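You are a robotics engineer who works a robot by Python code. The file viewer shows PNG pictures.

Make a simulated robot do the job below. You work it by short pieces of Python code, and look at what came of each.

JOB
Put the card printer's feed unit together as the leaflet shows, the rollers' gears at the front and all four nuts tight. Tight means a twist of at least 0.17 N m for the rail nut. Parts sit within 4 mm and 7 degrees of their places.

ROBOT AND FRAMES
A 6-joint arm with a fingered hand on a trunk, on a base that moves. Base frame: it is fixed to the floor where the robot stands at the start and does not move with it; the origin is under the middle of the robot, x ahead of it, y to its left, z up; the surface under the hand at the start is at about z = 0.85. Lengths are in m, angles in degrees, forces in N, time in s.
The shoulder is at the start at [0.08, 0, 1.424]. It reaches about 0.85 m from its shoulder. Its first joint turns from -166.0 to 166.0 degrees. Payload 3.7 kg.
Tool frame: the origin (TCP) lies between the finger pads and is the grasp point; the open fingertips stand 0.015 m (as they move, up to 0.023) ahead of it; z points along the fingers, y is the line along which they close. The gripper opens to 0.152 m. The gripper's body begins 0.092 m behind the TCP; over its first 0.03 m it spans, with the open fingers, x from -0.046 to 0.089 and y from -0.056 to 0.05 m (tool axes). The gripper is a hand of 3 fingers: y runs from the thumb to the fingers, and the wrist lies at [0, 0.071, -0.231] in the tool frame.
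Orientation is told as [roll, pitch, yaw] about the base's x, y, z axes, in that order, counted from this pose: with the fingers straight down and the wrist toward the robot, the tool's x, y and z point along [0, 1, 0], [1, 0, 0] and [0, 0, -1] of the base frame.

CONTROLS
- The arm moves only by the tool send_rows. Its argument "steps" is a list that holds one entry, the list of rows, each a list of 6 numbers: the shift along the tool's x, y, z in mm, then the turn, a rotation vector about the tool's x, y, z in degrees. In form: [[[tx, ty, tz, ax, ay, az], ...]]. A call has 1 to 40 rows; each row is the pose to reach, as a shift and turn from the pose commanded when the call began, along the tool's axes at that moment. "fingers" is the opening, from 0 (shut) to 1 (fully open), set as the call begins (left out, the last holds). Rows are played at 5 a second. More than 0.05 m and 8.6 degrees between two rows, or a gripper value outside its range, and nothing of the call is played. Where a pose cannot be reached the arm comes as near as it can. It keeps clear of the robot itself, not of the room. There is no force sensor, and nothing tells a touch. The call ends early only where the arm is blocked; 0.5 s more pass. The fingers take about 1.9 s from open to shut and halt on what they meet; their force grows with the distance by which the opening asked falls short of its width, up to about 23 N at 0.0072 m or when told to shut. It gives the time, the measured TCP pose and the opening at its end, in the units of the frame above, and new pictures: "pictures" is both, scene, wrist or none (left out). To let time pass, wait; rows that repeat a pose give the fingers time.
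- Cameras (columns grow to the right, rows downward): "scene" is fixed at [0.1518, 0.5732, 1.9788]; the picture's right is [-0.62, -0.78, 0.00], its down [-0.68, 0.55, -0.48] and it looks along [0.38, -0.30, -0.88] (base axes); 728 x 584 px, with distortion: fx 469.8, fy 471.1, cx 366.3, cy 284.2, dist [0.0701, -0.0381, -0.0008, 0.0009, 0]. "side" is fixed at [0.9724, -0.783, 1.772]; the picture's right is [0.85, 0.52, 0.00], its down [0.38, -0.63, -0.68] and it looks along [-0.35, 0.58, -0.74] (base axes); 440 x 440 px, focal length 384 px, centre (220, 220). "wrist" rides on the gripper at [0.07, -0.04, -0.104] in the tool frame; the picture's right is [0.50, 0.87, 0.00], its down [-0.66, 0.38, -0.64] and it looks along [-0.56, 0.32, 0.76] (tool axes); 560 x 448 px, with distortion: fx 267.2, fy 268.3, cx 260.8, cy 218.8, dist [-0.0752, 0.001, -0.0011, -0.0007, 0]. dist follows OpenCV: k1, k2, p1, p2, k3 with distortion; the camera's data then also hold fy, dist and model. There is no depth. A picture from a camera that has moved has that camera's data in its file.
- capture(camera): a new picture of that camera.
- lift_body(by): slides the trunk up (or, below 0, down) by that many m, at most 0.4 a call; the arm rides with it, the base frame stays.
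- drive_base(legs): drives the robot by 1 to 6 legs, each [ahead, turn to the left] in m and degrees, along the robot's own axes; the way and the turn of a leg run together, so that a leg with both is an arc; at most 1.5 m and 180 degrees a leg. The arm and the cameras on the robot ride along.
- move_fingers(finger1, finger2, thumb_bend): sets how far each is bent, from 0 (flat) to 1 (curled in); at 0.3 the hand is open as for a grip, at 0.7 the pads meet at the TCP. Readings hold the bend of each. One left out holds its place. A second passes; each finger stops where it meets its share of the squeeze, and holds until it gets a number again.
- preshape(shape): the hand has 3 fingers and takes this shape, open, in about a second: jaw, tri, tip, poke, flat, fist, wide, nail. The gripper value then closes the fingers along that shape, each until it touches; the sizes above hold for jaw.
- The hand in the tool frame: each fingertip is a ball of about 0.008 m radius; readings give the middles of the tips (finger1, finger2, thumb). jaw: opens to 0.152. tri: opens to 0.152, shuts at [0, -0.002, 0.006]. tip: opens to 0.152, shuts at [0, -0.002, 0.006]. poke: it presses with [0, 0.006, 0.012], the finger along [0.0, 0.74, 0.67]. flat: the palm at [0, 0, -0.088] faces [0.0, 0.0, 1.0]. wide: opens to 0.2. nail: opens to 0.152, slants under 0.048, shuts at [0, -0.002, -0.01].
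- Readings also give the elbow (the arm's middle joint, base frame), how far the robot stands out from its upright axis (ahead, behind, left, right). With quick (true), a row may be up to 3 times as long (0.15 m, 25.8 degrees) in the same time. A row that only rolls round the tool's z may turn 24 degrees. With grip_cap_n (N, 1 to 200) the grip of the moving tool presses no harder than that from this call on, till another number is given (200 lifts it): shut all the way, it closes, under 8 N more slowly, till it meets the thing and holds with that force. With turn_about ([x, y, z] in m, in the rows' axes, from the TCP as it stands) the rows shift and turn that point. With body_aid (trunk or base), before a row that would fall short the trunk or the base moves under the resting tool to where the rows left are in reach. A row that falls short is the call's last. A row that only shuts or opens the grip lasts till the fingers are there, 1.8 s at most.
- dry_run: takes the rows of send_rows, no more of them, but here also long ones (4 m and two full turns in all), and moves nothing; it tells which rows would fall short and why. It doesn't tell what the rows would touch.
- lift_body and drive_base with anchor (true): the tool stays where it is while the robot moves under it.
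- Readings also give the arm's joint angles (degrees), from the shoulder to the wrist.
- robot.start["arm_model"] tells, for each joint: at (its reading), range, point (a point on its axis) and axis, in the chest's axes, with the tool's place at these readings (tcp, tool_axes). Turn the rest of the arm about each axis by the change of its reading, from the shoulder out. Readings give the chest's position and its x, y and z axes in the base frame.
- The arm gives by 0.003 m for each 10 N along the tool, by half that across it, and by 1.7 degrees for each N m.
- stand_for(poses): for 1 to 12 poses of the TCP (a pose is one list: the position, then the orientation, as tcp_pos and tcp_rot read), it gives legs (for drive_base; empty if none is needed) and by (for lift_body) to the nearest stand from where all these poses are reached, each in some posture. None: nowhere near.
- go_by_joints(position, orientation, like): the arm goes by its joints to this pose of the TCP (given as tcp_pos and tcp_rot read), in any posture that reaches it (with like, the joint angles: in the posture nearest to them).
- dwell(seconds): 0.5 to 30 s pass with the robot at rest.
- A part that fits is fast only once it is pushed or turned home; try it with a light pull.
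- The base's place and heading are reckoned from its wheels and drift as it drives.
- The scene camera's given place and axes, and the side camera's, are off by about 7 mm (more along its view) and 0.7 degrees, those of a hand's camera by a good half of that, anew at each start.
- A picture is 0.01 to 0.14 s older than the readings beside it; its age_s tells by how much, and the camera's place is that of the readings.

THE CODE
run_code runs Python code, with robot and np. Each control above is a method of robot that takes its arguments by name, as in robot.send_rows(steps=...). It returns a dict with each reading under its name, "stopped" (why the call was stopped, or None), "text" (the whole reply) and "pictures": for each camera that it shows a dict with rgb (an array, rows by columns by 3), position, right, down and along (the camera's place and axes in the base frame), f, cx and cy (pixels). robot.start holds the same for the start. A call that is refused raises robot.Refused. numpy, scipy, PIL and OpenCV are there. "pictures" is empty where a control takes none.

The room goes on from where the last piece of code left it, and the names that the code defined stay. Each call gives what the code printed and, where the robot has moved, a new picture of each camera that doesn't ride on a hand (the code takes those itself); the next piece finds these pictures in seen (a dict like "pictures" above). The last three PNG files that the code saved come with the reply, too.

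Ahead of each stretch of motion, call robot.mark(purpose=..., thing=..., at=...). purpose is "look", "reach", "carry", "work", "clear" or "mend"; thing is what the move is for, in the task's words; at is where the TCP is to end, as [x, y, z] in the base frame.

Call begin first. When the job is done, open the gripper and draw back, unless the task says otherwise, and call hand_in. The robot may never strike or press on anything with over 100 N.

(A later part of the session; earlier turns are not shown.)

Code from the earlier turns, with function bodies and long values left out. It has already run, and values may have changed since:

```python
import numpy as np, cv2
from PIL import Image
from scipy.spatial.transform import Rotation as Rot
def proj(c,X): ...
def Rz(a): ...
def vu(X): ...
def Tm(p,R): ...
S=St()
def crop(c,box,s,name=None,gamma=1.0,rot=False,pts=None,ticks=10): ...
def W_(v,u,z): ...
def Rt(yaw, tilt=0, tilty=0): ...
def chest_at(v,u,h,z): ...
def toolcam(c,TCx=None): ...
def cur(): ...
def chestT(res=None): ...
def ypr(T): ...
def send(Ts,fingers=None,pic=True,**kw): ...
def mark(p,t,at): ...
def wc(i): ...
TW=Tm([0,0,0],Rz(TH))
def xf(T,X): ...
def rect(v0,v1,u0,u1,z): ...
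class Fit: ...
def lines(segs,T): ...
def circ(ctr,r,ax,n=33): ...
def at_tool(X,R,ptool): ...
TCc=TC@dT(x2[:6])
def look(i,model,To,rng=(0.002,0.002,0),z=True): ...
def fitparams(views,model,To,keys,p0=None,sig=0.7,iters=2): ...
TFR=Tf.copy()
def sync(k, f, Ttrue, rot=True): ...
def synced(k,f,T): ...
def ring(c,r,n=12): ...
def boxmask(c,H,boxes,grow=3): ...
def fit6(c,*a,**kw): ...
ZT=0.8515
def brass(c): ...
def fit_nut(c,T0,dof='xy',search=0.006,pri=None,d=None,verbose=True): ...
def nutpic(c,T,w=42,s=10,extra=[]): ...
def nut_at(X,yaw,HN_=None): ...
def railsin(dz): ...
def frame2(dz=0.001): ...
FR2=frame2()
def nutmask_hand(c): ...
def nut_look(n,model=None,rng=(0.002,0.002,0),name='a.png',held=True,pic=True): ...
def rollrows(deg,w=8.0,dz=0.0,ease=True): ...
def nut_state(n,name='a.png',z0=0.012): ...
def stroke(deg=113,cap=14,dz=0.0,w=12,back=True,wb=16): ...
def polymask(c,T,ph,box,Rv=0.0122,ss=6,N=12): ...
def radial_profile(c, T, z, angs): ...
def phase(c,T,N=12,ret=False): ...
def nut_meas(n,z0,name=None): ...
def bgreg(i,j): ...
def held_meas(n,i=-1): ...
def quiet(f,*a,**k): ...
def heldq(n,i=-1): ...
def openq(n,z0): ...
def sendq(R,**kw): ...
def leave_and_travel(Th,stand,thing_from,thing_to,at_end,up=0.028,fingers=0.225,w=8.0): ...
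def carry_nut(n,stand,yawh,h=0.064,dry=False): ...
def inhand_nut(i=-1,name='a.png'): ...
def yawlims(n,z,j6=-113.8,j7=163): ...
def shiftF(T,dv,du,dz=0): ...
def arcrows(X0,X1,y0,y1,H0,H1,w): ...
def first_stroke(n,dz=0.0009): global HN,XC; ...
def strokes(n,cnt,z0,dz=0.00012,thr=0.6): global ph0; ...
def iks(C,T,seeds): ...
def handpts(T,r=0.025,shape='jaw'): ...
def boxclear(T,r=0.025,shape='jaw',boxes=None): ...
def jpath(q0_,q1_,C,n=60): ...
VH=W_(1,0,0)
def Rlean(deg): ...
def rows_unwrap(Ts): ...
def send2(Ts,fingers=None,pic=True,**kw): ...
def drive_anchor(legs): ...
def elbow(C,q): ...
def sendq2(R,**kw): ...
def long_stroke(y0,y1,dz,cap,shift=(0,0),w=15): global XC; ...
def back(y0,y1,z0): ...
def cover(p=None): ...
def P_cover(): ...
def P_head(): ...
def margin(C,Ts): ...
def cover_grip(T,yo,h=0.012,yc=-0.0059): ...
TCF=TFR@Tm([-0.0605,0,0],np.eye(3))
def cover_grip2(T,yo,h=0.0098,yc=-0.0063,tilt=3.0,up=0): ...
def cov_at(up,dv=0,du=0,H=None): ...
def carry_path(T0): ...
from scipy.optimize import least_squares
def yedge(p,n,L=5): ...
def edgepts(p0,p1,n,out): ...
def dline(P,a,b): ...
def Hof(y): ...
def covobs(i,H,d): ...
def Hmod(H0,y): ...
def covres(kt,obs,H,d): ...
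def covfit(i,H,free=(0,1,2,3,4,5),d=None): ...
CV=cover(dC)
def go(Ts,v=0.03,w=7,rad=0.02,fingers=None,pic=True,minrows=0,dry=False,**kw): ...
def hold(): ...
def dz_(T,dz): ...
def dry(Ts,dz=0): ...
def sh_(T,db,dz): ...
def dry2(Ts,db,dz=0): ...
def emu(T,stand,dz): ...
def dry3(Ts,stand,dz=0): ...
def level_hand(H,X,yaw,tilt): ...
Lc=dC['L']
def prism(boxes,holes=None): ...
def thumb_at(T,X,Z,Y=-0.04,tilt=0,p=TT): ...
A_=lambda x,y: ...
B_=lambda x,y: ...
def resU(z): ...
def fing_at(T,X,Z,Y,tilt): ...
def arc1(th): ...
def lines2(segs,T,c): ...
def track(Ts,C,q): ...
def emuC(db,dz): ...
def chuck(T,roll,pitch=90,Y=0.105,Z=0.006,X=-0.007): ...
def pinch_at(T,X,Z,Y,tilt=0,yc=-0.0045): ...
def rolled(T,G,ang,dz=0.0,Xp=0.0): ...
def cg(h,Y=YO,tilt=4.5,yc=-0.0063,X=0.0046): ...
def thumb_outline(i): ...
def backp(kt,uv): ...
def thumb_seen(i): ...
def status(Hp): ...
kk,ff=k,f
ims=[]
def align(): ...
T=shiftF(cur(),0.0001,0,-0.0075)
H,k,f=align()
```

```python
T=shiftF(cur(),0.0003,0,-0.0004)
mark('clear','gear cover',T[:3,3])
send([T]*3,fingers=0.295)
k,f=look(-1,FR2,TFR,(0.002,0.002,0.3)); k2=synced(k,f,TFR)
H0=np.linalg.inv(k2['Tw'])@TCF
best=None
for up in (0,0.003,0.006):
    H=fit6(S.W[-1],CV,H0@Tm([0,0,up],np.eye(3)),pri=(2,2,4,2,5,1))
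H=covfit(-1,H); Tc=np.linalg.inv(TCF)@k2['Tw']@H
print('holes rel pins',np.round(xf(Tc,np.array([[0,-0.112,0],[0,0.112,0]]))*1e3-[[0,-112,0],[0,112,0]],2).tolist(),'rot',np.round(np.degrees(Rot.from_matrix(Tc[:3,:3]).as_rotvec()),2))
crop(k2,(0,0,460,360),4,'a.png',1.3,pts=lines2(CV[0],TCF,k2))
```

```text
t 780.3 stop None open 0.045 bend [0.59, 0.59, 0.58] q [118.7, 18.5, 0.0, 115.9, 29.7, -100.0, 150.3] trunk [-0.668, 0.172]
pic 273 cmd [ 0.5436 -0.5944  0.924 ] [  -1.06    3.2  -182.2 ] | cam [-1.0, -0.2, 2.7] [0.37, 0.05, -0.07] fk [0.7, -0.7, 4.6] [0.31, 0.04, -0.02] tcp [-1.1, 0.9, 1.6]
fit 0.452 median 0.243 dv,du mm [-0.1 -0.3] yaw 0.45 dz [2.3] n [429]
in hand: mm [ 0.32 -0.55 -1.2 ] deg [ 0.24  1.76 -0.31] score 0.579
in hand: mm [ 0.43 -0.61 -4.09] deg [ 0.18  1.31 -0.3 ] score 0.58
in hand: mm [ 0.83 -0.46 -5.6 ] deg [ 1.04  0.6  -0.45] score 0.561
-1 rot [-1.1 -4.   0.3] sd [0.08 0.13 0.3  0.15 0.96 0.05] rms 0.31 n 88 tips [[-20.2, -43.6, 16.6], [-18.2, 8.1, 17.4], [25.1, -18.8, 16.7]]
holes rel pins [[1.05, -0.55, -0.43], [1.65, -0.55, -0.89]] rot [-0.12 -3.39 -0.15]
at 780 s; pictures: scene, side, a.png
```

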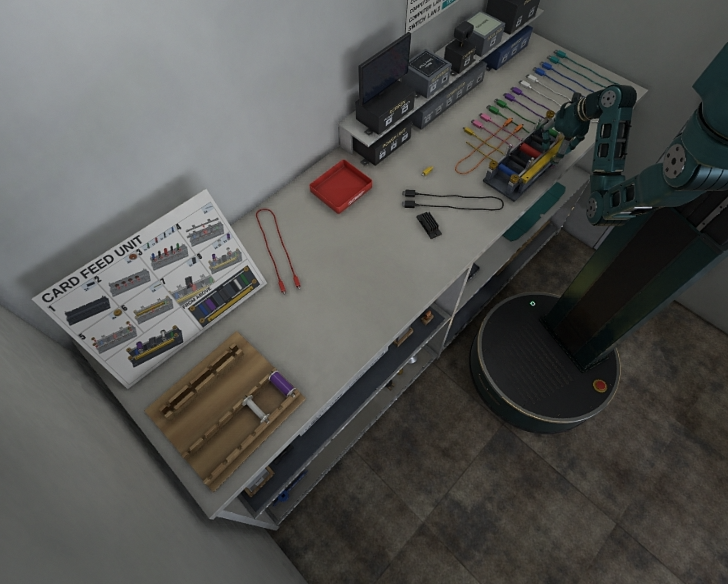

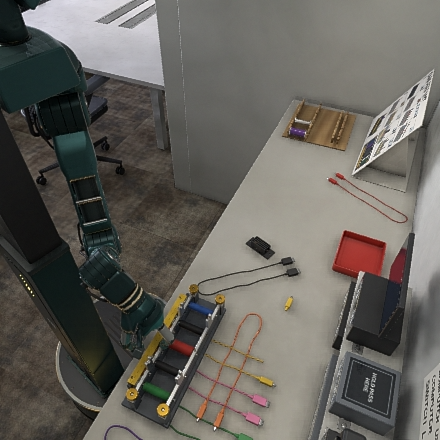

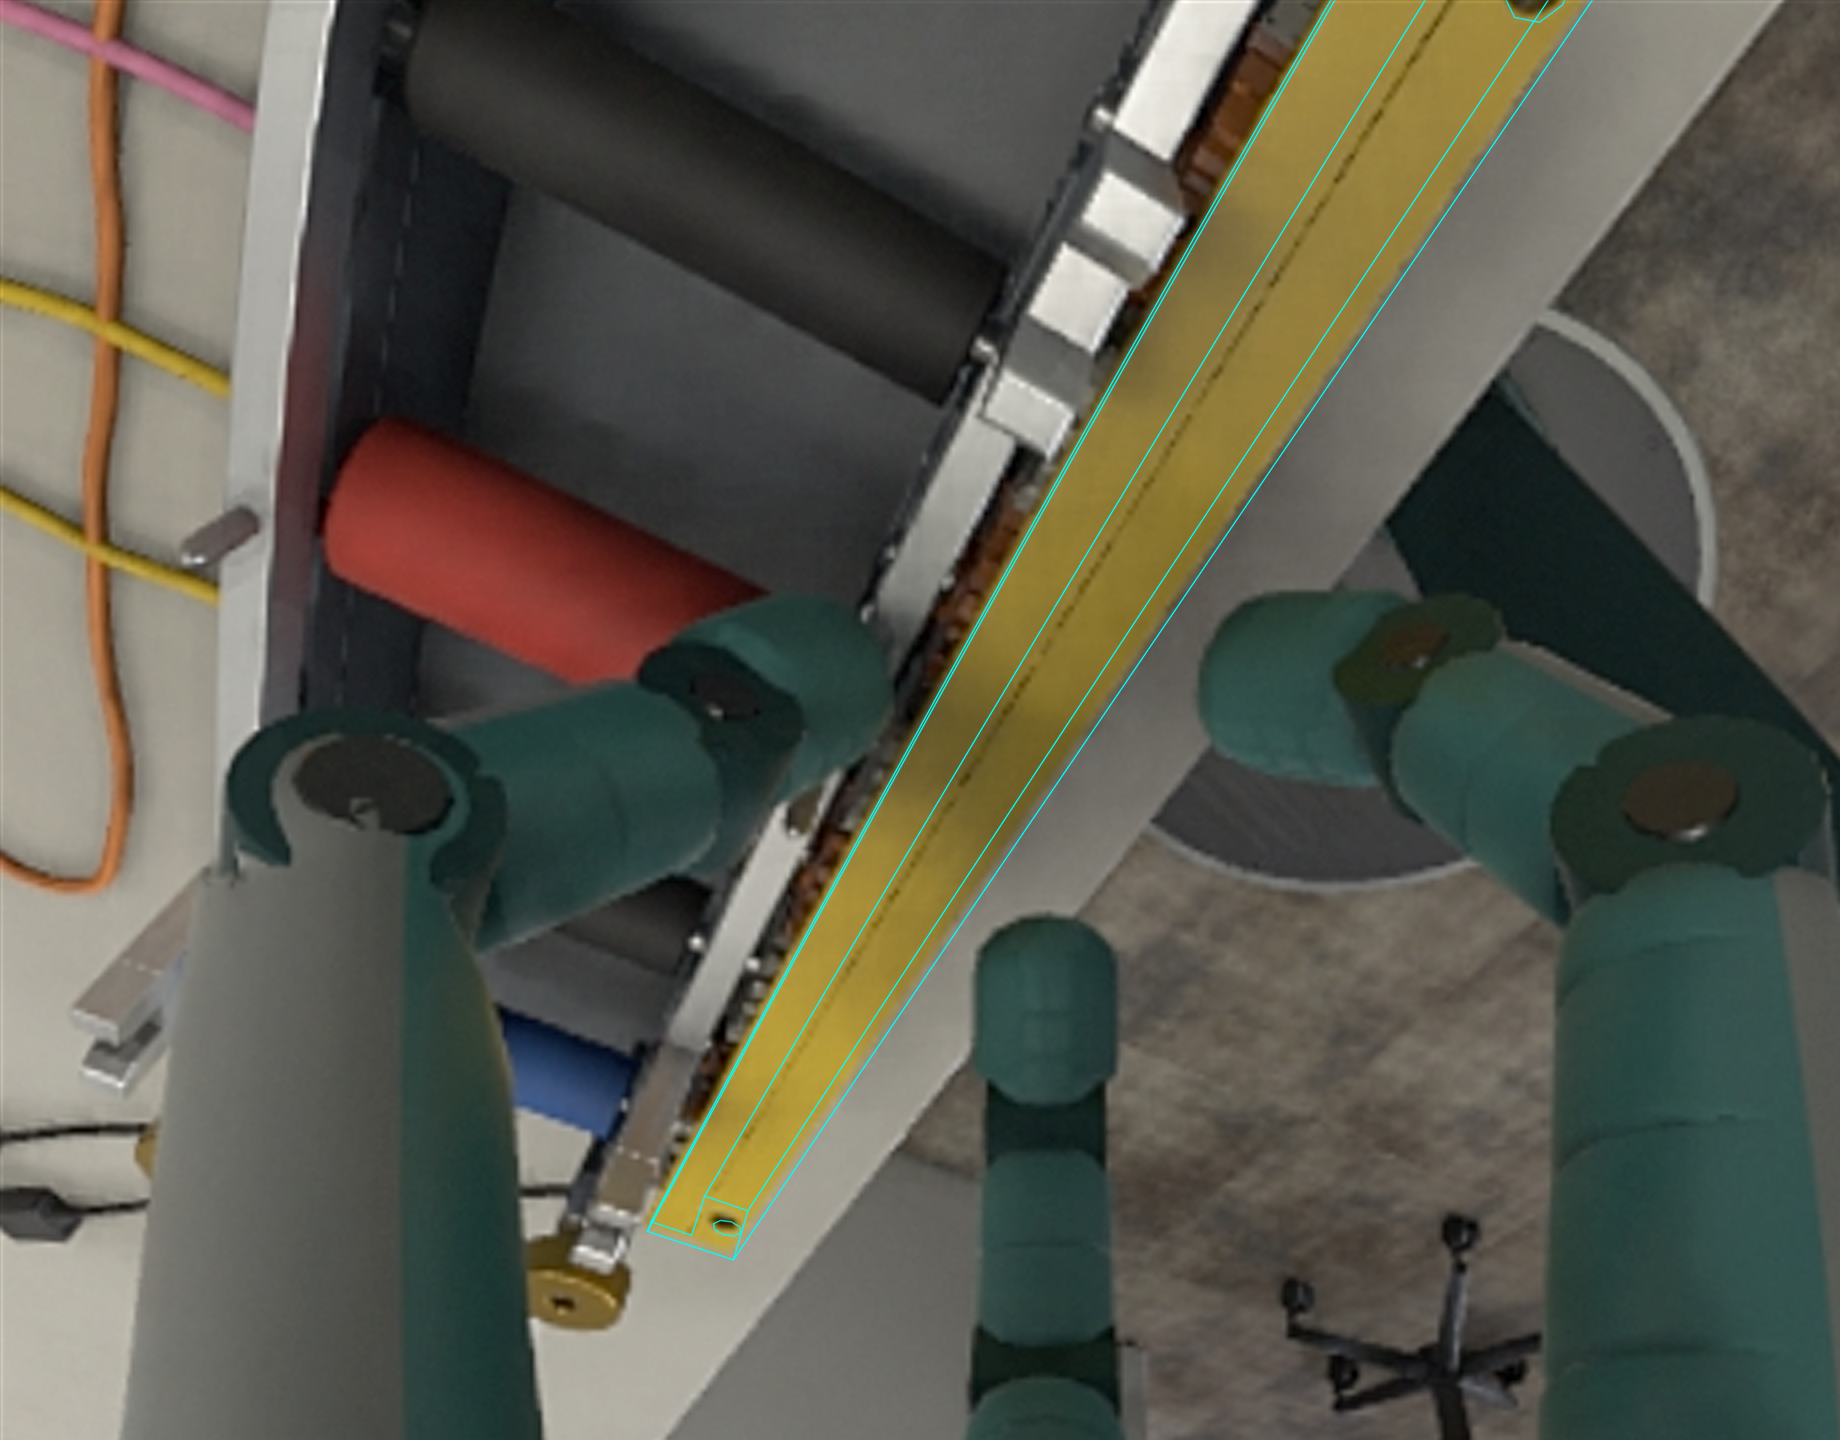

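```python
X0=W_(0.667,-0.18,ZT+0.012)
def around(i,X,half=0.062,size=620,g=2.0,pts=None):
    k=wc(i); p=proj(k,X); d=np.linalg.norm(X-k['position']); h=half/d*267
    return crop(k,(p[0]-h,p[1]-h,p[0]+h,p[1]+h),size/(2*h),None,g,pts=pts)[:size-1,:size-1]
ids=[241,243,244,247,248,252]
ims=[around(i,X0) for i in ids]
Image.fromarray(np.vstack([np.hstack(ims[:3]),np.hstack(ims[3:])])).save('a.png')
vis=[]
for i,c in enumerate(S.W):
    try:
        k=wc(i); D=X0-k['position']; p=proj(k,X0)
        if D@k['along']/np.linalg.norm(D)>0.6 and 0<p[0]<560 and 0<p[1]<448: vis.append((i,round(np.linalg.norm(D),2),np.round(p).astype(int).tolist()))
    except Exception as e: pass
print([v_ for v_ in vis if v_[1]<0.3])
import glob; print(sorted(glob.glob('*.png'))[:80])
```

```text
[(124, np.float64(0.27), [139, 283]), (125, np.float64(0.27), [139, 283]), (126, np.float64(0.25), [128, 318]), (127, np.float64(0.25), [128, 318]), (128, np.float64(0.27), [140, 286]), (162, np.float64(0.29), [461, 116]), (194, np.float64(0.29), [439, 124]), (243, np.float64(0.25), [308, 285]), (244, np.float64(0.24), [312, 319]), (245, np.float64(0.23), [313, 321]), (246, np.float64(0.26), [306, 272]), (247, np.float64(0.26), [306, 272]), (248, np.float64(0.24), [321, 318]), (249, np.float64(0.23), [322, 329]), (250, np.float64(0.24), [321, 315]), (252, np.float64(0.24), [343, 232]), (269, np.float64(0.23), [508, 244])]
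['a.png', 'b.png', 'bad.png', 'c.png']
at 780 s; pictures: a.png
```

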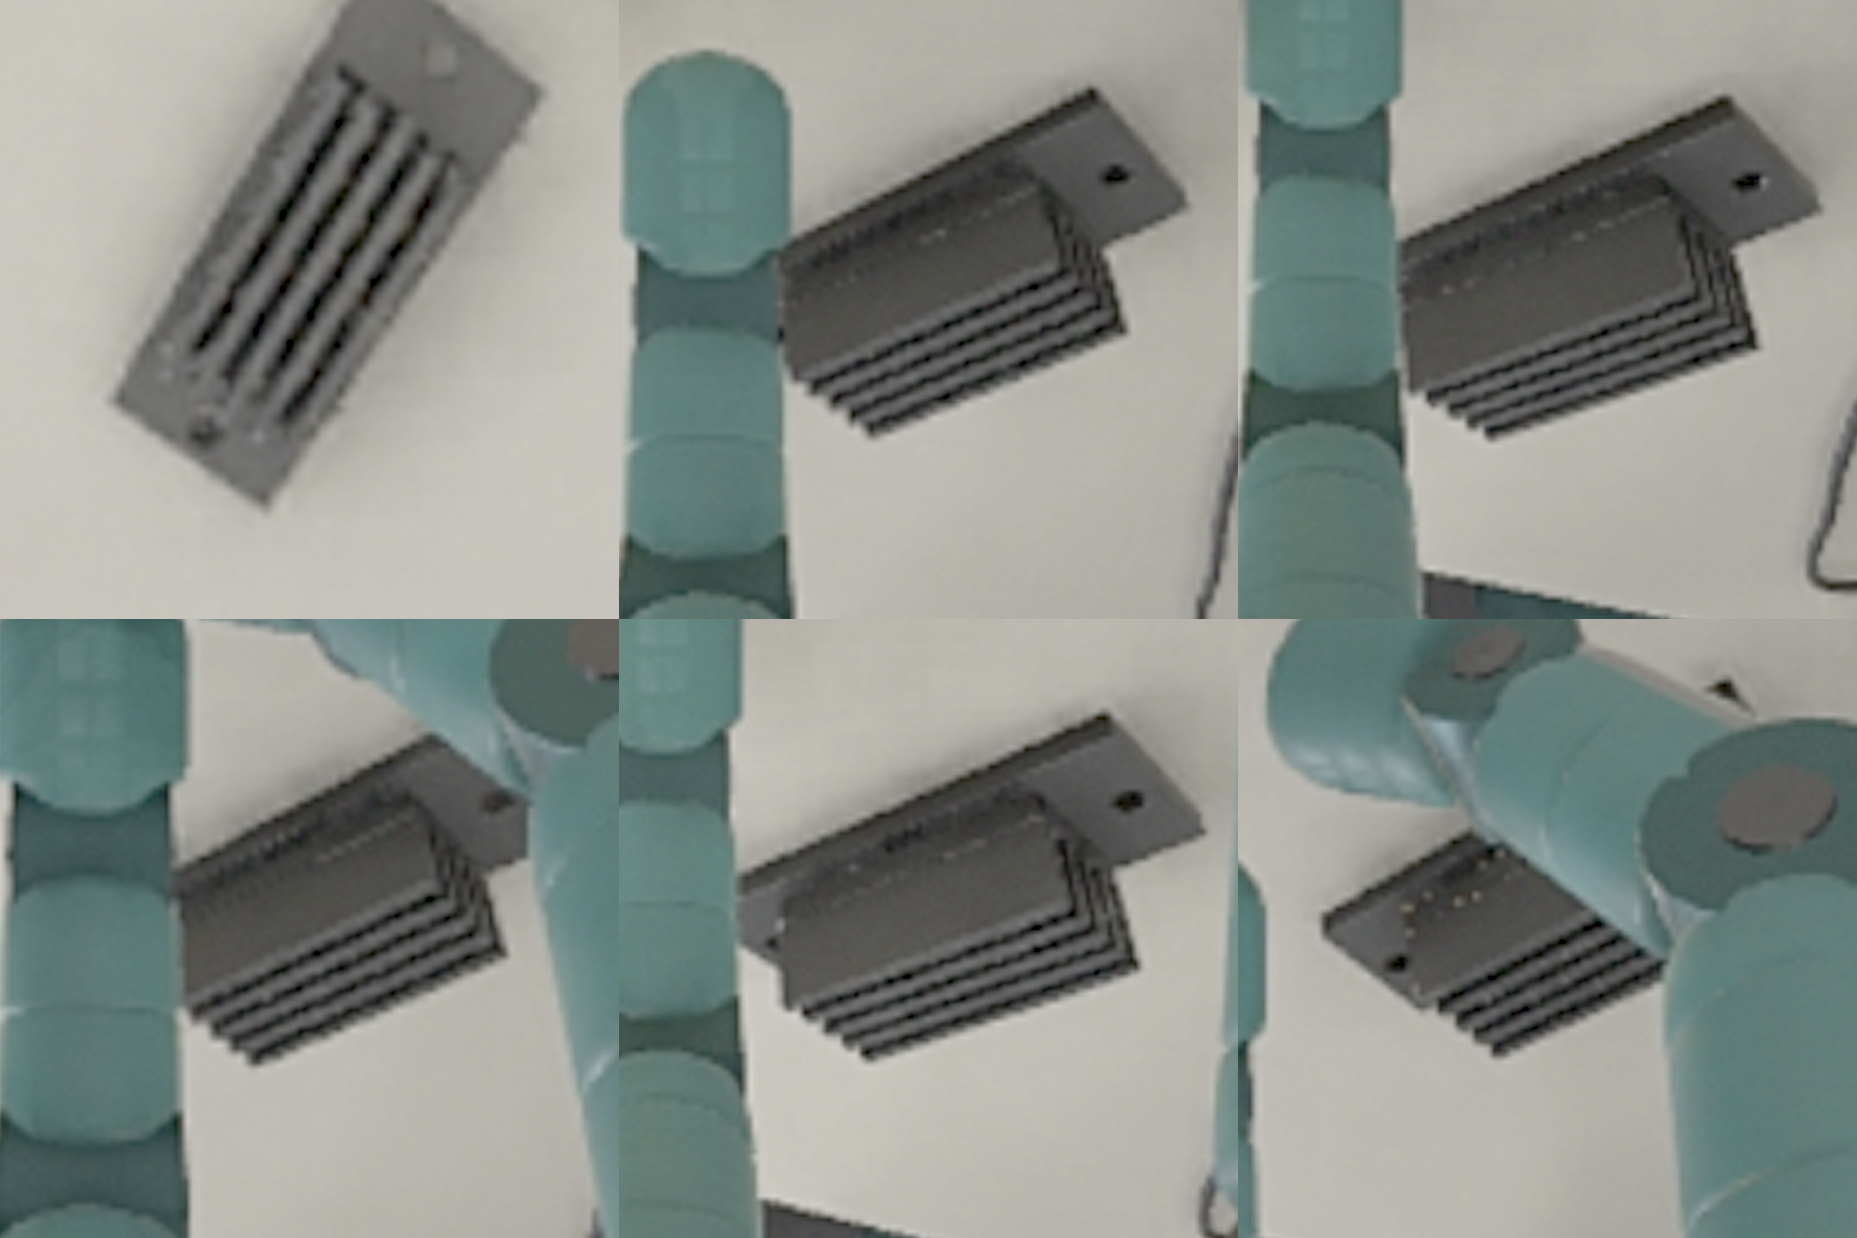

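```python
def head(p=None):
    d=dict(Lp=0.046,Wp=0.016,Tp=0.004,Ls=0.026,Ws=0.0125,Hs=0.027,hx=0.038,hr=0.0027,ft=0.0025); d.update(p or {})
    Lp,Wp,Tp,Ls,Ws,Hs,hx,hr,ft=[d[k_] for k_ in ('Lp','Wp','Tp','Ls','Ws','Hs','hx','hr','ft')]
    bx=[(-Lp,Lp,-Wp,Wp,0,Tp),(-Ls,Ls,-Ws,Ws,Tp,Hs)]
    sg=rect(-Lp,Lp,-Wp,Wp,Tp)+rect(-Lp,Lp,-Wp,Wp,0)+[((x,y,0),(x,y,Tp)) for x in (-Lp,Lp) for y in (-Wp,Wp)]
    sg+=[((x,y,Tp),(x,y,Hs)) for x in (-Ls,Ls) for y in (-Ws,Ws)]+[((x,-Ws,Tp),(x,Ws,Tp)) for x in (-Ls,Ls)]
    for yc in np.linspace(-Ws+ft/2,Ws-ft/2,5): sg+=rect(-Ls,Ls,yc-ft/2,yc+ft/2,Hs)
    for s in (-1,1): sg+=ring((s*hx,0,Tp),hr,8)
    return sg,bx,d
# hand-marked corners in pictures 241 and 248
def unmap(i,X,xy,half=0.062,size=620):
    k=wc(i); p=proj(k,X); h=half/np.linalg.norm(X-k['position'])*267; return np.array(xy)/(size/(2*h))+p-h
k1,k2_=wc(241),wc(248)
o1=lambda x,y:unmap(241,X0,(x,y)); o2=lambda x,y:unmap(248,X0,(x-619,y-619))
def resH(z):
    T=Tm(W_(z[0]*1e-3,z[1]*1e-3,ZT),TW[:3,:3]@Rz(z[2])); T2=T@Tm([z[9]*1e-3,z[10]*1e-3,z[11]*1e-3],np.eye(3)); Lp,Wp,Tp,Ls,Ws,Hs=z[3:9]*1e-3
    P=[(k1,T,(0.038,0,Tp),o1(440,55)),(k1,T,(-0.038,0,Tp),o1(203,432)),(k1,T,(Lp,-Wp,Tp),o1(543,90)),(k1,T,(-Lp,Wp,Tp),o1(110,402)),(k1,T,(-Lp,-Wp,Tp),o1(267,510)),
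       (k2_,T2,(0.038,0,Tp),o2(1128,800)),(k2_,T2,(Lp,Wp,0),o2(1106,710)),(k2_,T2,(Lp,-Wp,Tp),o2(1207,833)),(k2_,T2,(Ls,-Ws,Hs),o2(1140,968)),(k2_,T2,(-Ls,-Ws,Hs),o2(868,1062)),(k2_,T2,(-Ls,Ws,Hs),o2(783,1003)),(k2_,T2,(Ls,Ws,Hs),o2(1066,900)),(k2_,T2,(Ls,Ws,Tp),o2(1037,790)),(k2_,T2,(Lp,Wp,Tp),o2(1112,730))]
    return np.r_[np.concatenate([proj(k,xf(T_,X))-p for k,T_,X,p in P]),z[9:12]*0.5]
r=least_squares(resH,np.array([667,-180,-17,46,16,4,26,12.5,27,0,0,0.])); print(np.round(r.x,1),np.round(r.fun,1))
z=r.x; dH=head(dict(zip(('Lp','Wp','Tp','Ls','Ws','Hs'),z[3:9]*1e-3)))[2]; THD=Tm(W_(z[0]*1e-3,z[1]*1e-3,ZT),TW[:3,:3]@Rz(z[2])); HD=head(dH)
ims=[around(i,X0,pts=lines(HD[0],THD),size=900) for i in (241,243,248,252)]
Image.fromarray(np.vstack([np.hstack(ims[:2]),np.hstack(ims[2:])])).save('a.png')
```

```text
[ 675.3 -178.7  -20.4   44.1   17.9    4.9   27.6   13.1   26.9   -1.     0.     0.6] [-0.3  0.1  0.4 -0.3  0.   0.2 -0.3 -0.   0.1  0.2  0.3 -0.1  0.  -0.1 -0.1  0.1 -0.1 -0.2  0.  -0.4  0.   0.6 -0.5  0.1  0.2 -0.9  0.2  0.6 -0.5  0.   0.3]
at 780 s; pictures: a.png
```

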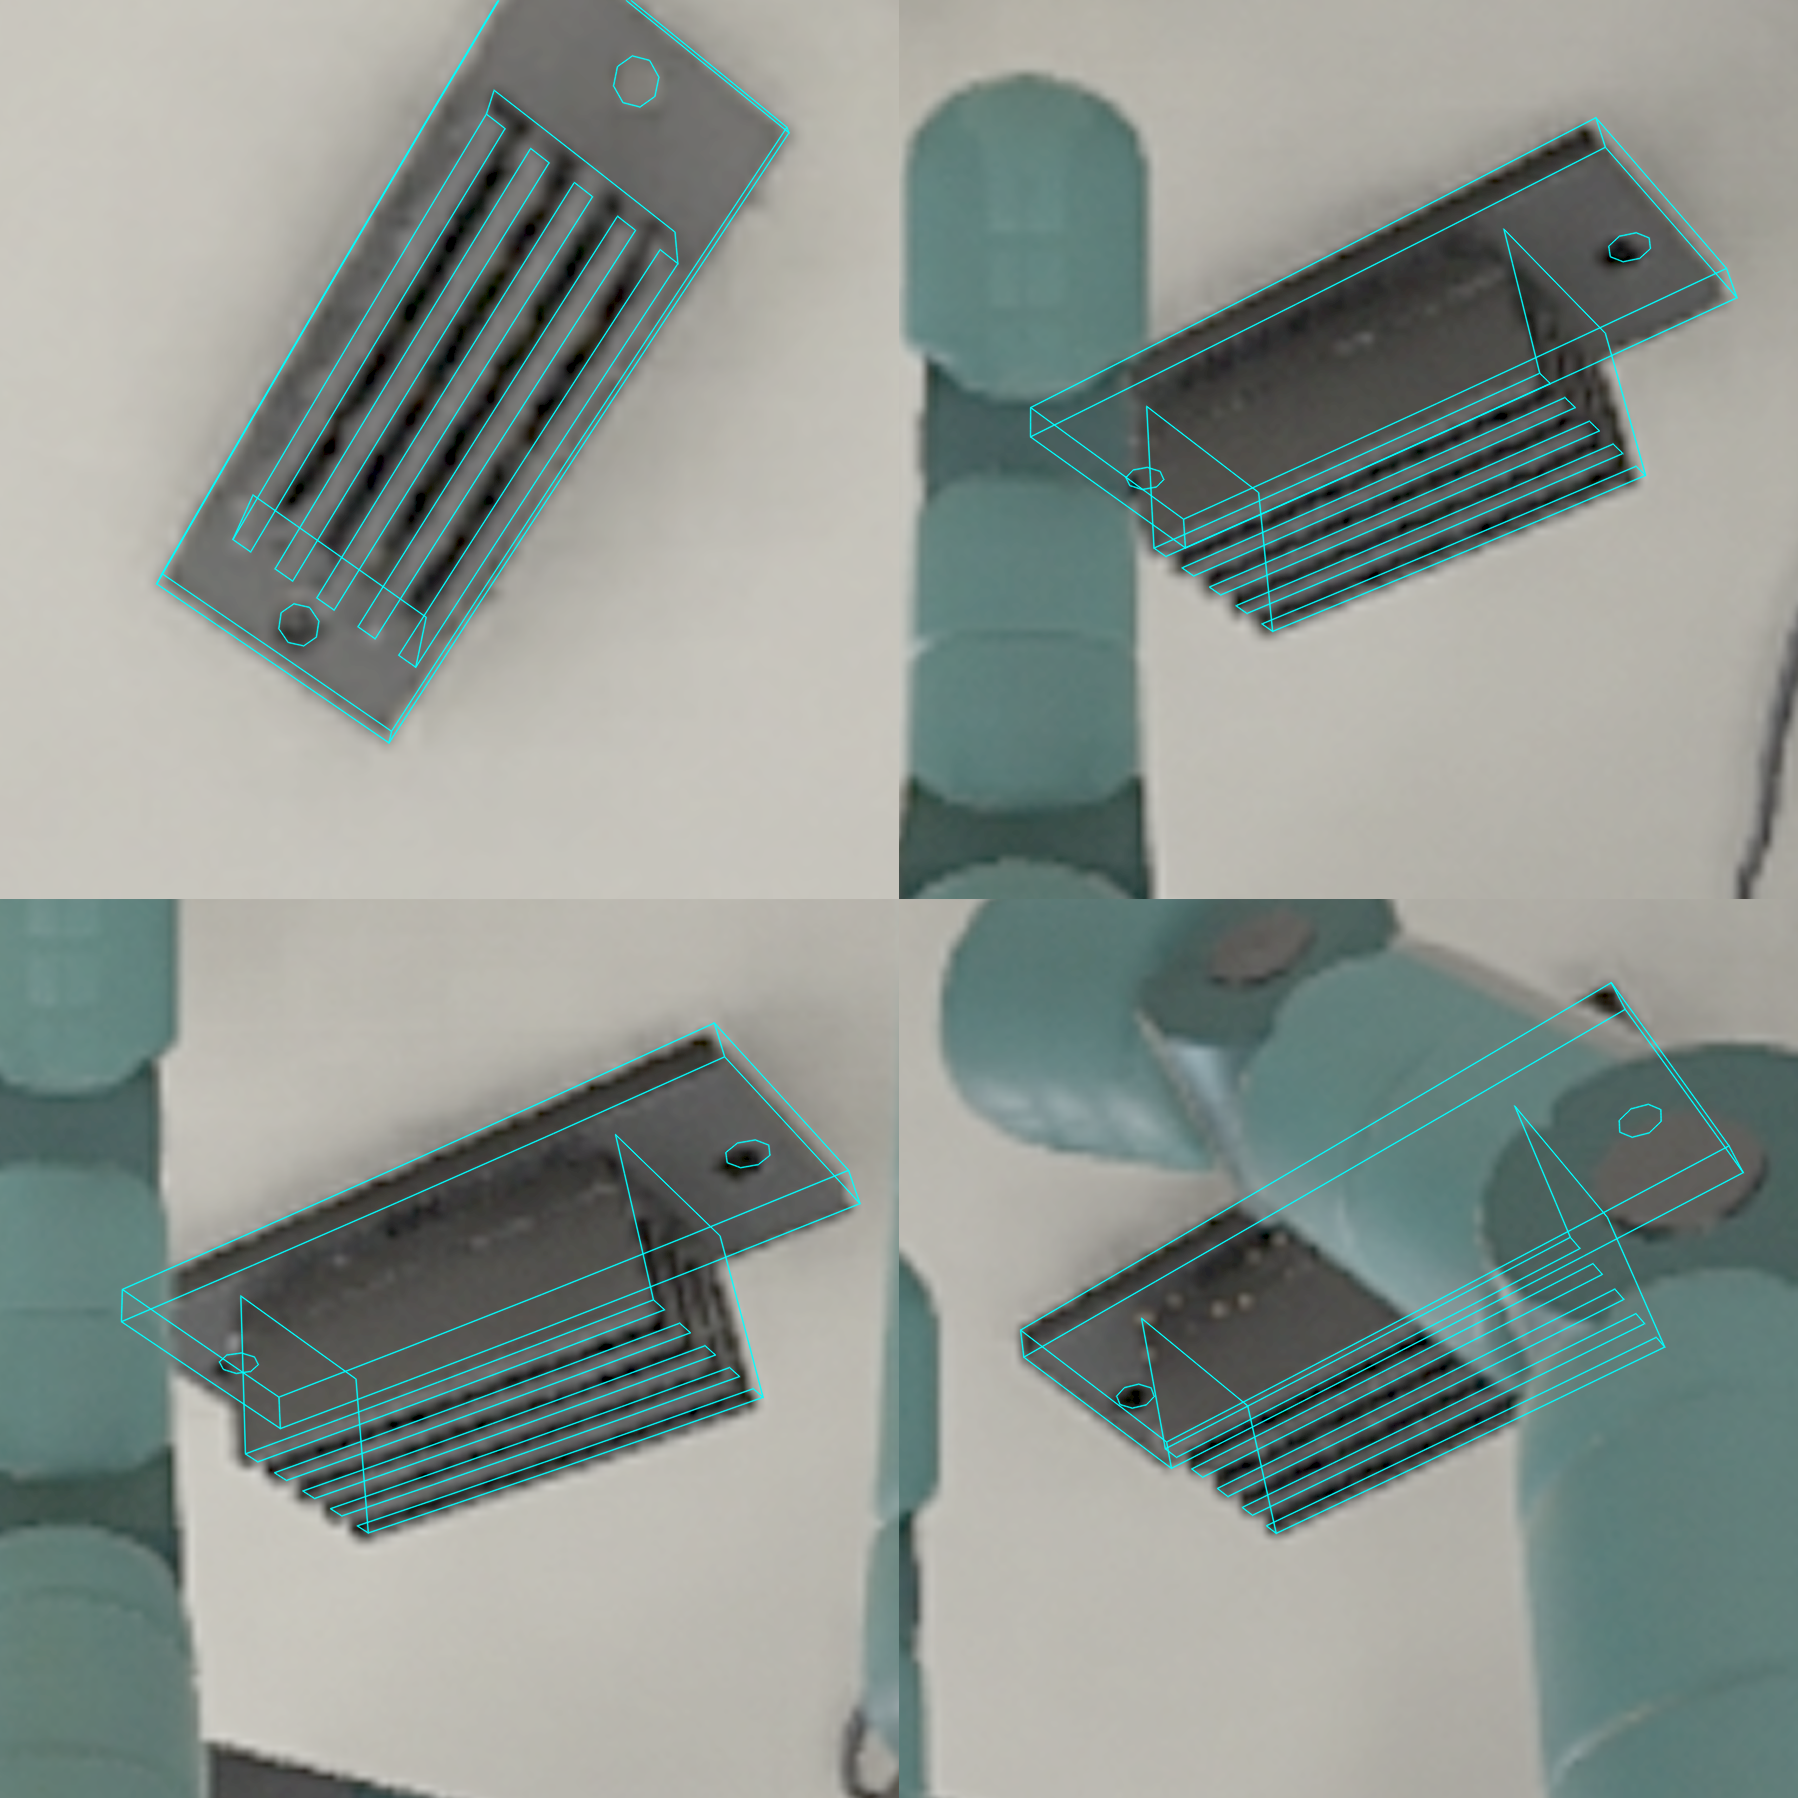

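```python
THF=TFR@Tm([0,0,0.0093],np.eye(3))
def hgrip(T,up=0,yc=-0.007,h=0.0185): return at_tool(xf(T,[0,0,h+up]),T[:3,:3]@TW[:3,:3].T@Rt(-90),[0,yc,0.0062])
print(vu(hgrip(THD)[:3,3]),ypr(hgrip(THD)),vu(hgrip(THF)[:3,3]),ypr(hgrip(THF)))
for z in (1.31,1.36,1.40,1.43,1.46,1.475):
    C2=chestT(); C2[2,3]=z
    m=[margin(C2,[T]) for T in (hgrip(THD),hgrip(THF,0,-0.012),hgrip(THF,0.02,-0.012),hgrip(THF,0.04,-0.012))]
    print(z,[(round(a),b[-1]) for a,b in m])
print(S.last['trunk travel left (down, up)'],S.zc)
```

```text
[ 0.6728 -0.1853  0.8762] [   0.      0.   -110.36] [ 0.6085 -0.5836  0.9362] [  0.     0.   -91.16]
1.31 [(40, [61, 27, 89, 33, -92, 130]), (-15, [113, 43, 76, 46, -115, 80]), (-17, [113, 45, 77, 49, -115, 83]), (-18, [113, 47, 79, 52, -115, 87])]
1.36 [(45, [61, 25, 82, 33, -84, 125]), (-10, [112, 40, 69, 40, -115, 72]), (-12, [112, 41, 72, 42, -115, 75]), (-14, [113, 42, 75, 45, -115, 78])]
1.4 [(50, [61, 24, 74, 34, -77, 120]), (-6, [112, 38, 62, 36, -115, 65]), (-8, [112, 39, 66, 38, -115, 68]), (-10, [112, 40, 69, 40, -115, 72])]
1.43 [(47, [61, 25, 67, 35, -72, 116]), (-2, [112, 38, 56, 34, -115, 61]), (-5, [112, 38, 60, 36, -115, 64]), (-7, [112, 39, 64, 37, -115, 67])]
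1.46 [(39, [61, 26, 59, 37, -66, 112]), (14, [112, 39, 47, 32, -110, 56]), (0, [112, 39, 53, 34, -115, 59]), (-3, [112, 38, 58, 35, -115, 62])]
1.475 [(33, [61, 27, 53, 38, -62, 109]), (21, [112, 41, 41, 32, -107, 54]), (10, [112, 39, 48, 33, -112, 57]), (-2, [112, 38, 54, 34, -115, 60])]
[-0.668, 0.172] 1.3095434914516617
at 780 s; pictures: none, as the robot has not moved
```

```python
a_=np.radians(71.93); st=(0.1956-0.21*np.cos(a_),-0.4141-0.21*np.sin(a_),71.93)
print(st,[ (round(m_[0]),m_[1][-1]) for m_ in (margin(chest_at(*st,S.zc),[hgrip(THF,u_,-0.012)]) for u_ in (0,0.02,0.05))])
mark('reach','print head',hgrip(THD)[:3,3])
A=cur(); A[2,3]=0.972; A[:3,3]+=0.004*VH
B=Tm(W_(0.60,-0.50,0.985),Rt(-170,2))
M=Tm(W_(0.665,-0.26,0.965),Rt(-125,0))
go([A,B,M,hgrip(THD,0.028)],v=0.032,w=7,rad=[0.02,0.05,0.06],fingers=0.39)
k,f=look(-1,HD,THD,(0.008,0.008,3)); print(vu(f.T[:3,3]),ypr(f.T))
crop(k,(130,50,410,330),6,'a.png',1.7,pts=lines2(HD[0],f.T,k))
```

```text
(np.float64(0.13046247337939593), np.float64(-0.6137424369360134), 71.93) [(-6, [87, 36, 87, 48, -115, 103]), (-8, [87, 38, 89, 50, -115, 107]), (-10, [88, 41, 91, 53, -115, 111])]
ik worst 0.0000 min [  61.   20.   93.   28. -110.  133.] max [119.  29. 122.  33. -96. 157.] end [ 61.  29.  93.  33. -96. 133.]
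t 784.1 stop None open 0.0599 bend [0.54, 0.54, 0.54] q [60.6, 29.5, 0.0, 92.5, 33.7, -97.1, 133.7] trunk [-0.668, 0.172]
pic 274 cmd [ 0.6728 -0.1853  0.9042] [   0.      0.   -110.36] | cam [-0.3, 0.4, 1.2] [0.58, -0.01, -0.03] fk [0.9, -0.7, 4.2] [0.44, -0.06, 0.01] tcp [-1.9, -0.5, 0.7]
fit 0.639 median 0.36 dv,du mm [0.1 1. ] yaw 0.16 dz [2.1] n [464]
[ 0.6757 -0.1778  0.8536] [180.    0.   69.8]
at 784 s; pictures: scene, side, a.png
```

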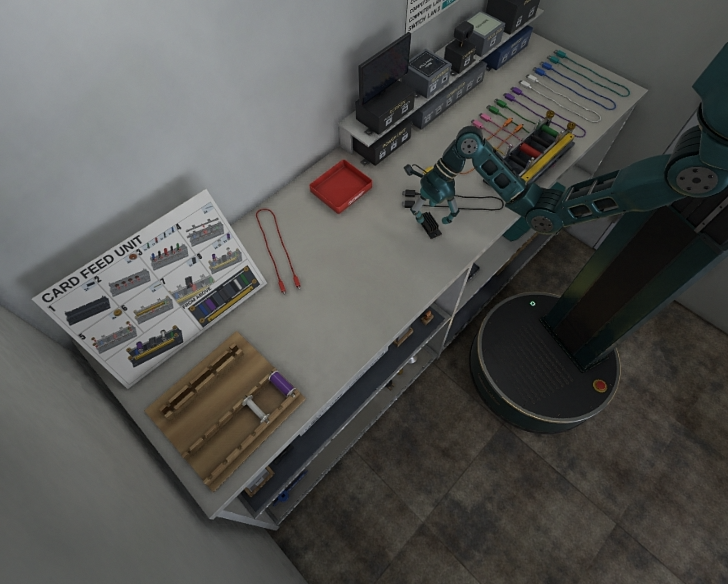

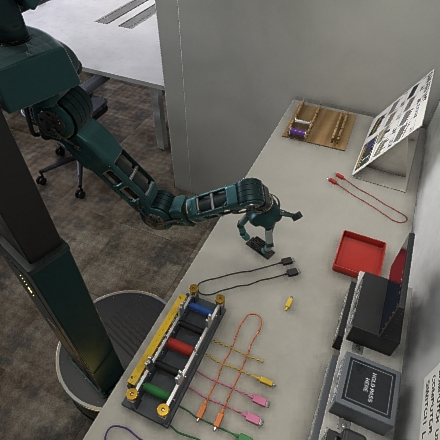

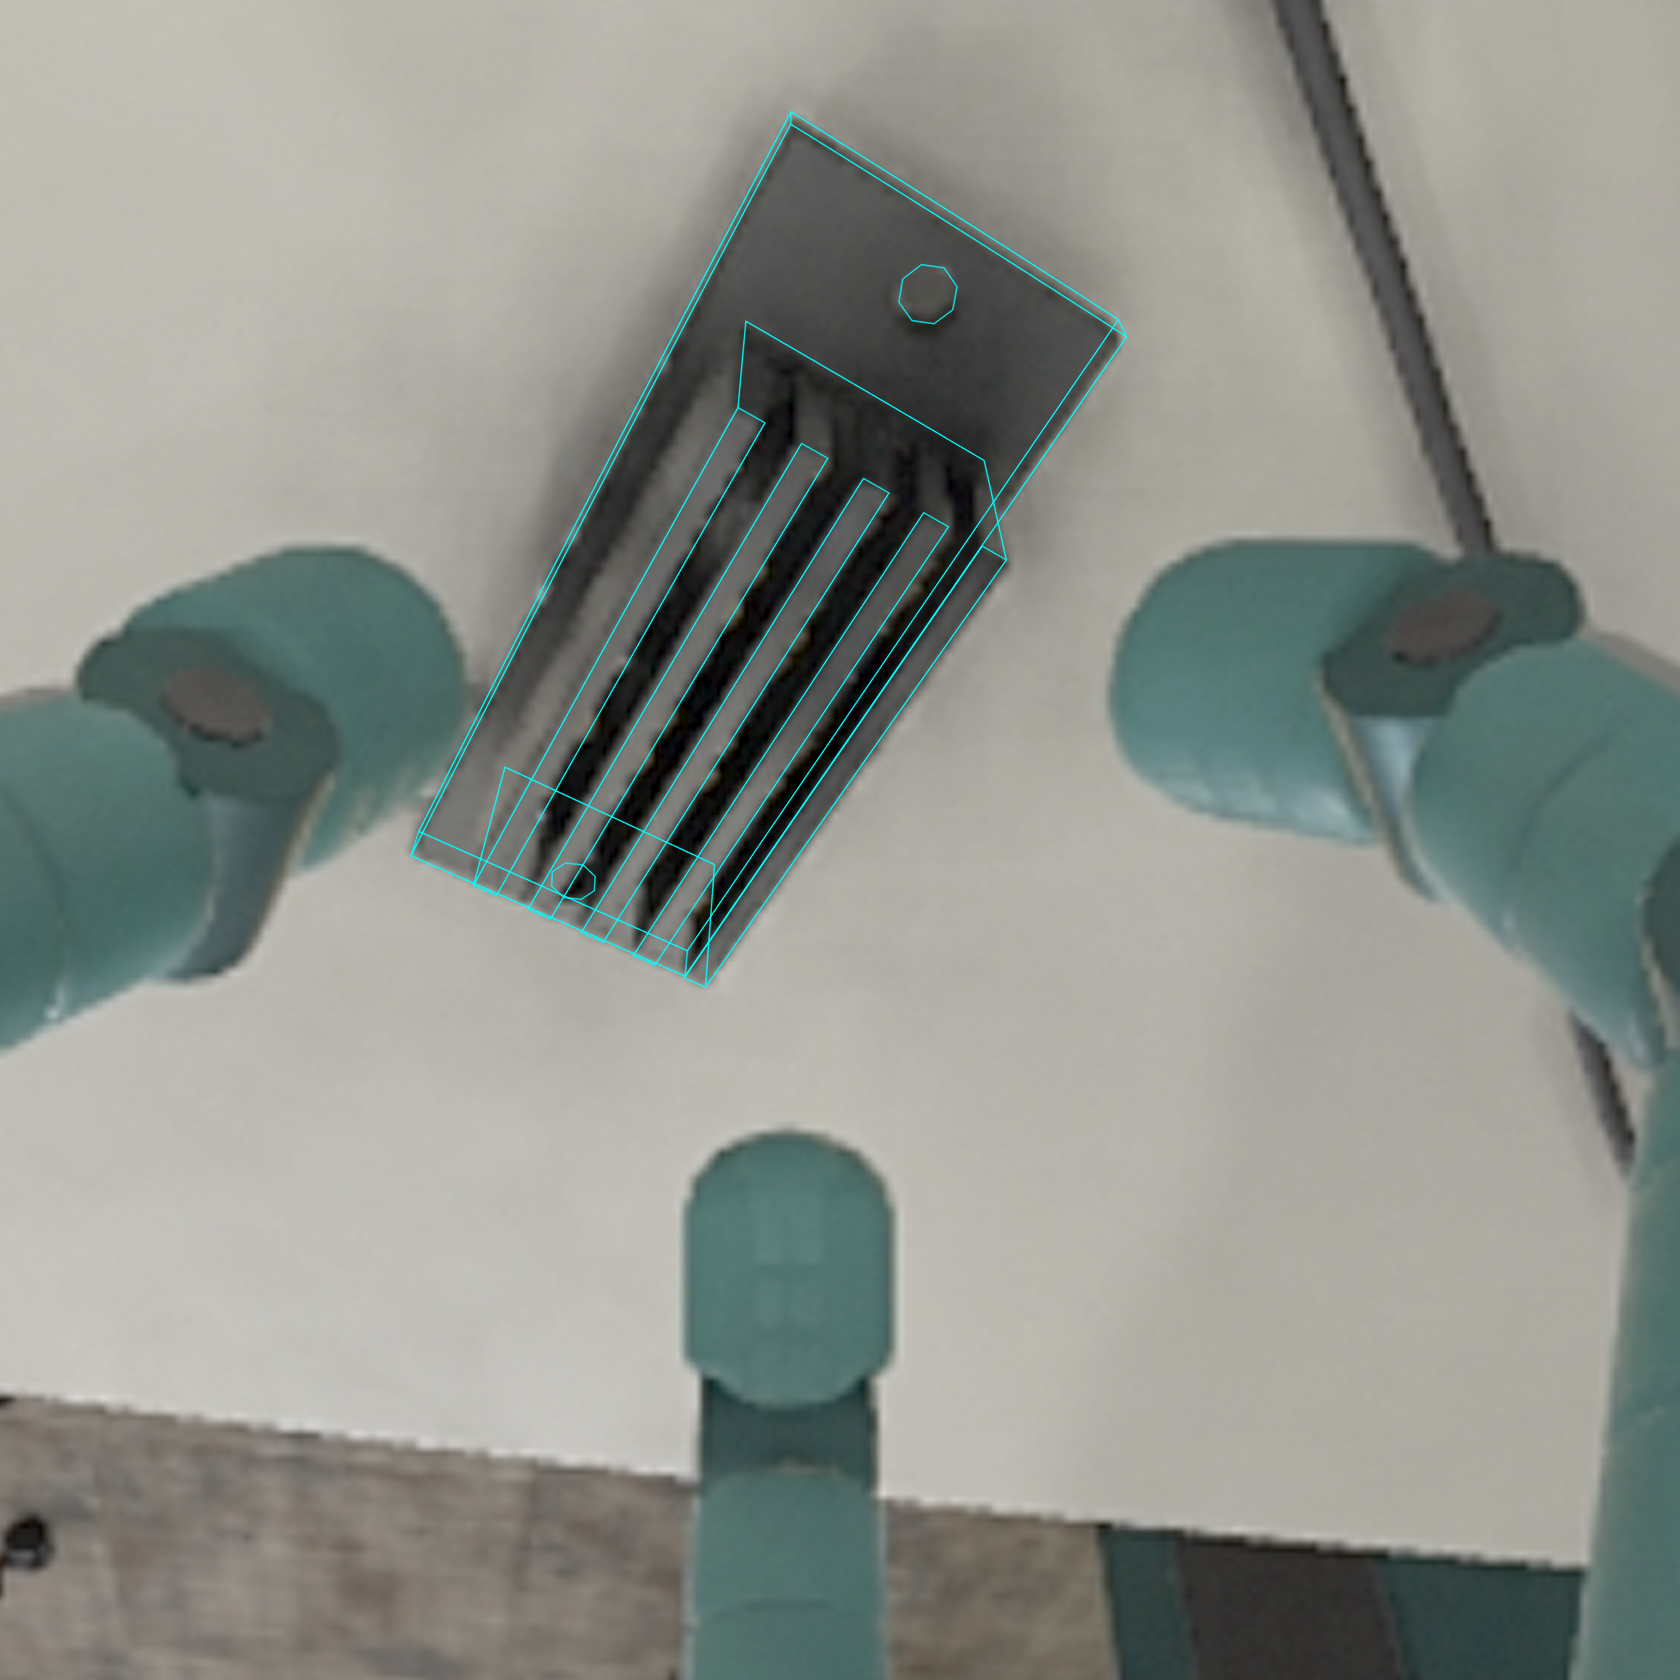

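```python
THD=f.T.copy()
views=[k]
for i in (241,243,248):
    kk=wc(i); f2=Fit([kk],HD[0],HD[1],THD).run((0.003,0.003,1),True); views.append(synced(kk,f2,THD))
dH,THD2=fitparams(views,head,THD,['Lp','Wp','Tp','Ls','Ws','Hs','ft'],dH)
HD=head(dH)
k,f=look(-1,HD,THD2); print(vu(f.T[:3,3]),ypr(f.T))
crop(k,(170,50,340,230),8,'a.png',2.0,pts=lines2(HD[0],f.T,k))
for L_ in (0.15,0.21,0.27,0.33):
    st=(0.1956-L_*np.cos(a_),-0.4141-L_*np.sin(a_),71.93)
    print(L_,[(z,[round(margin(chest_at(*st,z),[hgrip(THF,u_,-0.012)])[0]) for u_ in (0,0.03,0.05)]) for z in (1.35,1.38,1.41,1.44)])
```

```text
fit 0.619 median 0.378 dv,du mm [ 0.3 -1. ] yaw -0.44 dz [1.2] n [556]
fit 0.619 median 0.326 dv,du mm [-0.6  0.9] yaw -0.12 dz [-0.4] n [330]
fit 0.644 median 0.331 dv,du mm [0.3 1.2] yaw 0.18 dz [0.] n [252]
0.6506 [ 0.676  -0.1779  0.8537] -20.27 {'Lp': np.float64(43.94), 'Wp': np.float64(17.64), 'Tp': np.float64(4.83), 'Ls': np.float64(27.1), 'Ws': np.float64(13.93), 'Hs': np.float64(26.75), 'ft': np.float64(3.04)}
0.6534 [ 0.676  -0.1779  0.8538] -20.22 {'Lp': np.float64(43.9), 'Wp': np.float64(17.65), 'Tp': np.float64(4.79), 'Ls': np.float64(27.05), 'Ws': np.float64(13.88), 'Hs': np.float64(26.73), 'ft': np.float64(3.03)}
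fit 0.662 median 0.368 dv,du mm [-0.1 -0. ] yaw 0.02 dz [-0.2] n [450]
[ 0.6759 -0.1779  0.8535] [180.    0.   69.8]
0.15 [(1.35, [-6, -9, -10]), (1.38, [-4, -6, -8]), (1.41, [1, -4, -5]), (1.44, [16, 1, -3])]
0.21 [(1.35, [-3, -6, -7]), (1.38, [2, -3, -5]), (1.41, [15, 2, -2]), (1.44, [29, 15, 7])]
0.27 [(1.35, [6, -2, -4]), (1.38, [19, 6, -1]), (1.41, [32, 19, 10]), (1.44, [45, 32, 23])]
0.33 [(1.35, [24, 13, 6]), (1.38, [37, 24, 17]), (1.41, [46, 37, 28]), (1.44, [39, 46, 41])]
at 784 s; pictures: a.png
```

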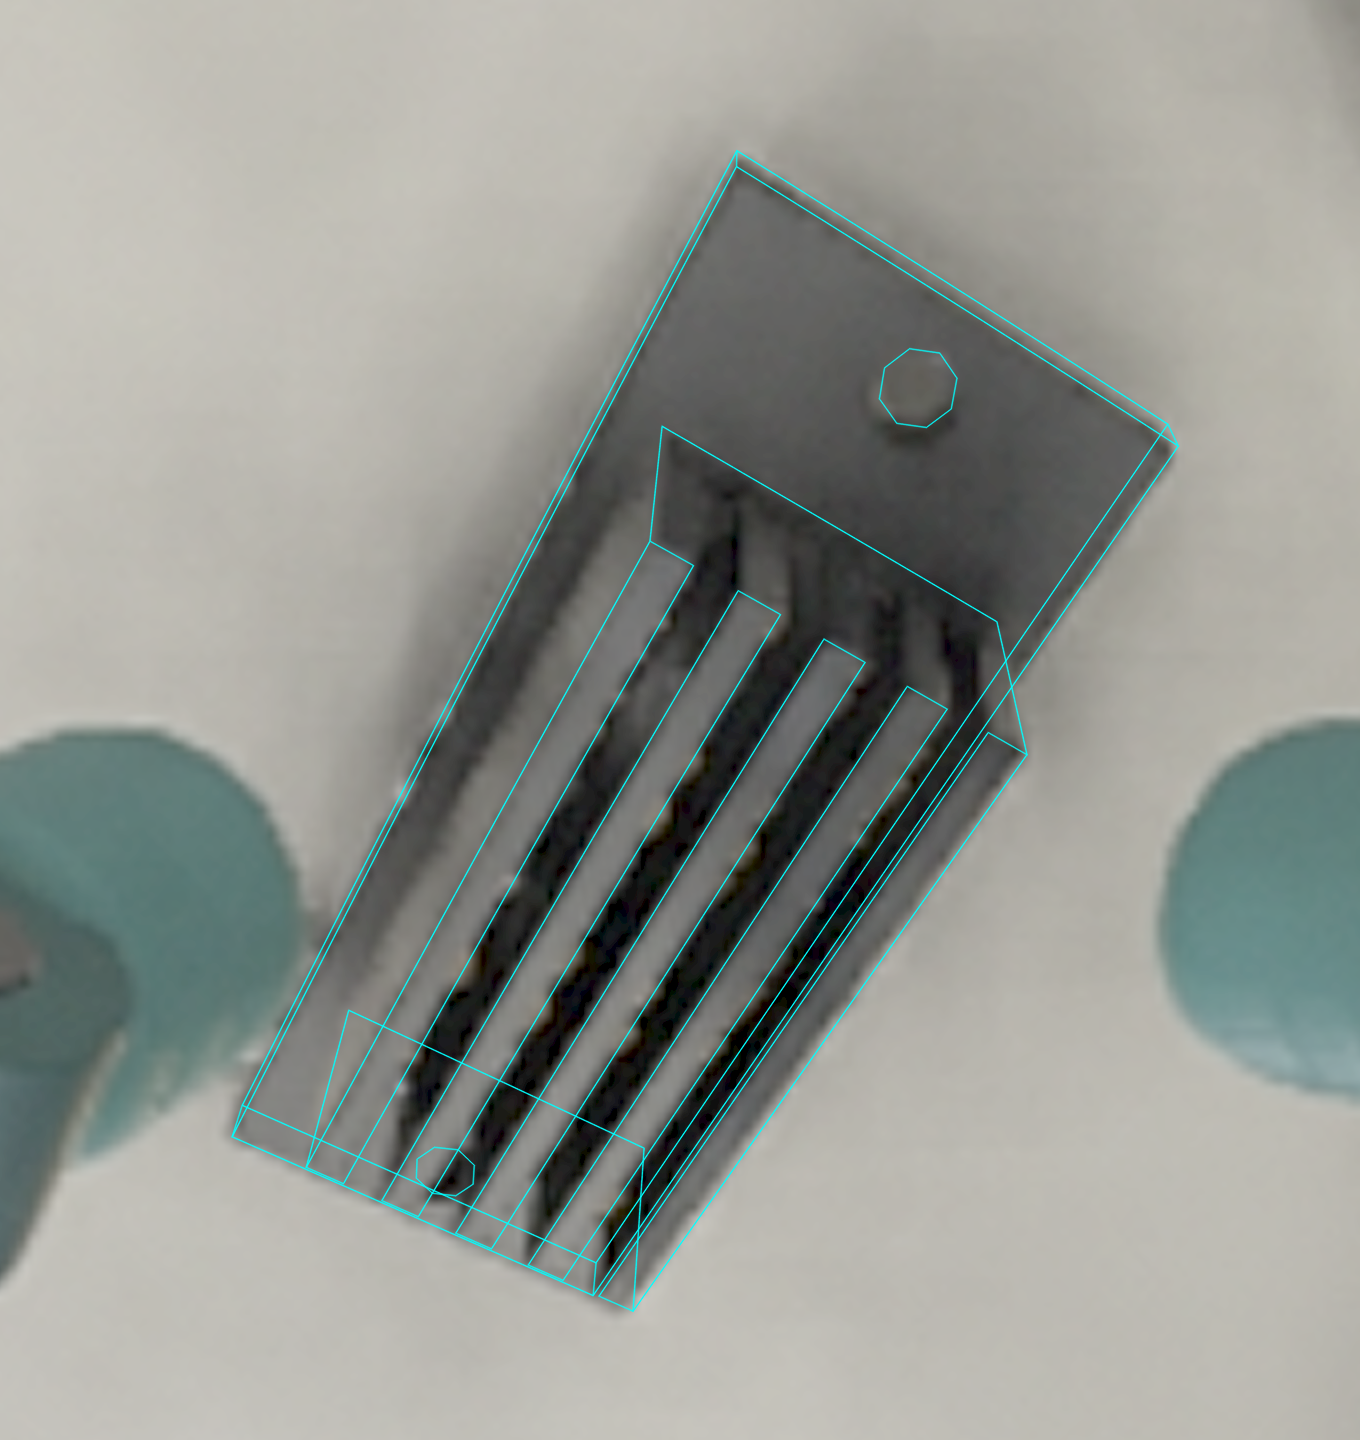

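```python
THD=f.T.copy(); S.rel=np.linalg.inv(S.B)@k['Tw']
G=hgrip(THD,0,-0.0073,0.018)
go([G],v=0.008,pic=False)
send([G]*5,fingers=0.0,grip_cap_n=13)
c=S.W[-1]; print(np.round(c['tips']*1e3,1).tolist())
H0=np.linalg.inv(G)@THD
H=fit6(c,HD,H0,pri=(3,5,3,6,4,4),grid=[(0,y_,0,0,0,0) for y_ in (0,3,6)])
print('tips rel',np.round(xf(np.linalg.inv(H),c['tips'])*1e3,1).tolist())
kt=toolcam(c,TCc); crop(kt,(150,50,380,300),6,'a.png',1.9,pts=lines2(HD[0],H,kt))
```

```text
ik worst 0.0000 min [ 60.  27.  89.  33. -96. 130.] max [ 61.  29.  92.  34. -92. 133.] end [ 60.  27.  89.  33. -92. 130.]
t 785.5 stop None open 0.0599 bend [0.54, 0.54, 0.54] q [60.5, 27.6, 0.0, 89.3, 33.0, -92.5, 130.7] trunk [-0.668, 0.172]
t 787.8 stop None open 0.0367 bend [0.65, 0.65, 0.59] q [60.5, 27.5, 0.0, 89.4, 33.0, -92.5, 130.7] trunk [-0.668, 0.172]
pic 275 cmd [ 0.6734 -0.1847  0.8777] [   0.     0.  -110.2] | cam [-1.2, -0.9, -0.7] [0.02, 0.1, -0.29] fk [-0.2, -1.3, 2.0] [-0.08, 0.08, -0.3] tcp [-1.9, -0.4, -0.7]
[[16.9, 10.7, 2.7], [-16.1, 9.3, 4.8], [1.1, -30.3, 5.7]]
in hand: mm [0.23 2.69 1.05] deg [-2.51  0.99 -0.32] score 0.601
tips rel [[16.4, -21.5, 19.8], [-16.5, -20.2, 17.2], [0.4, 19.5, 18.3]]
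at 788 s; pictures: scene, side, a.png
```

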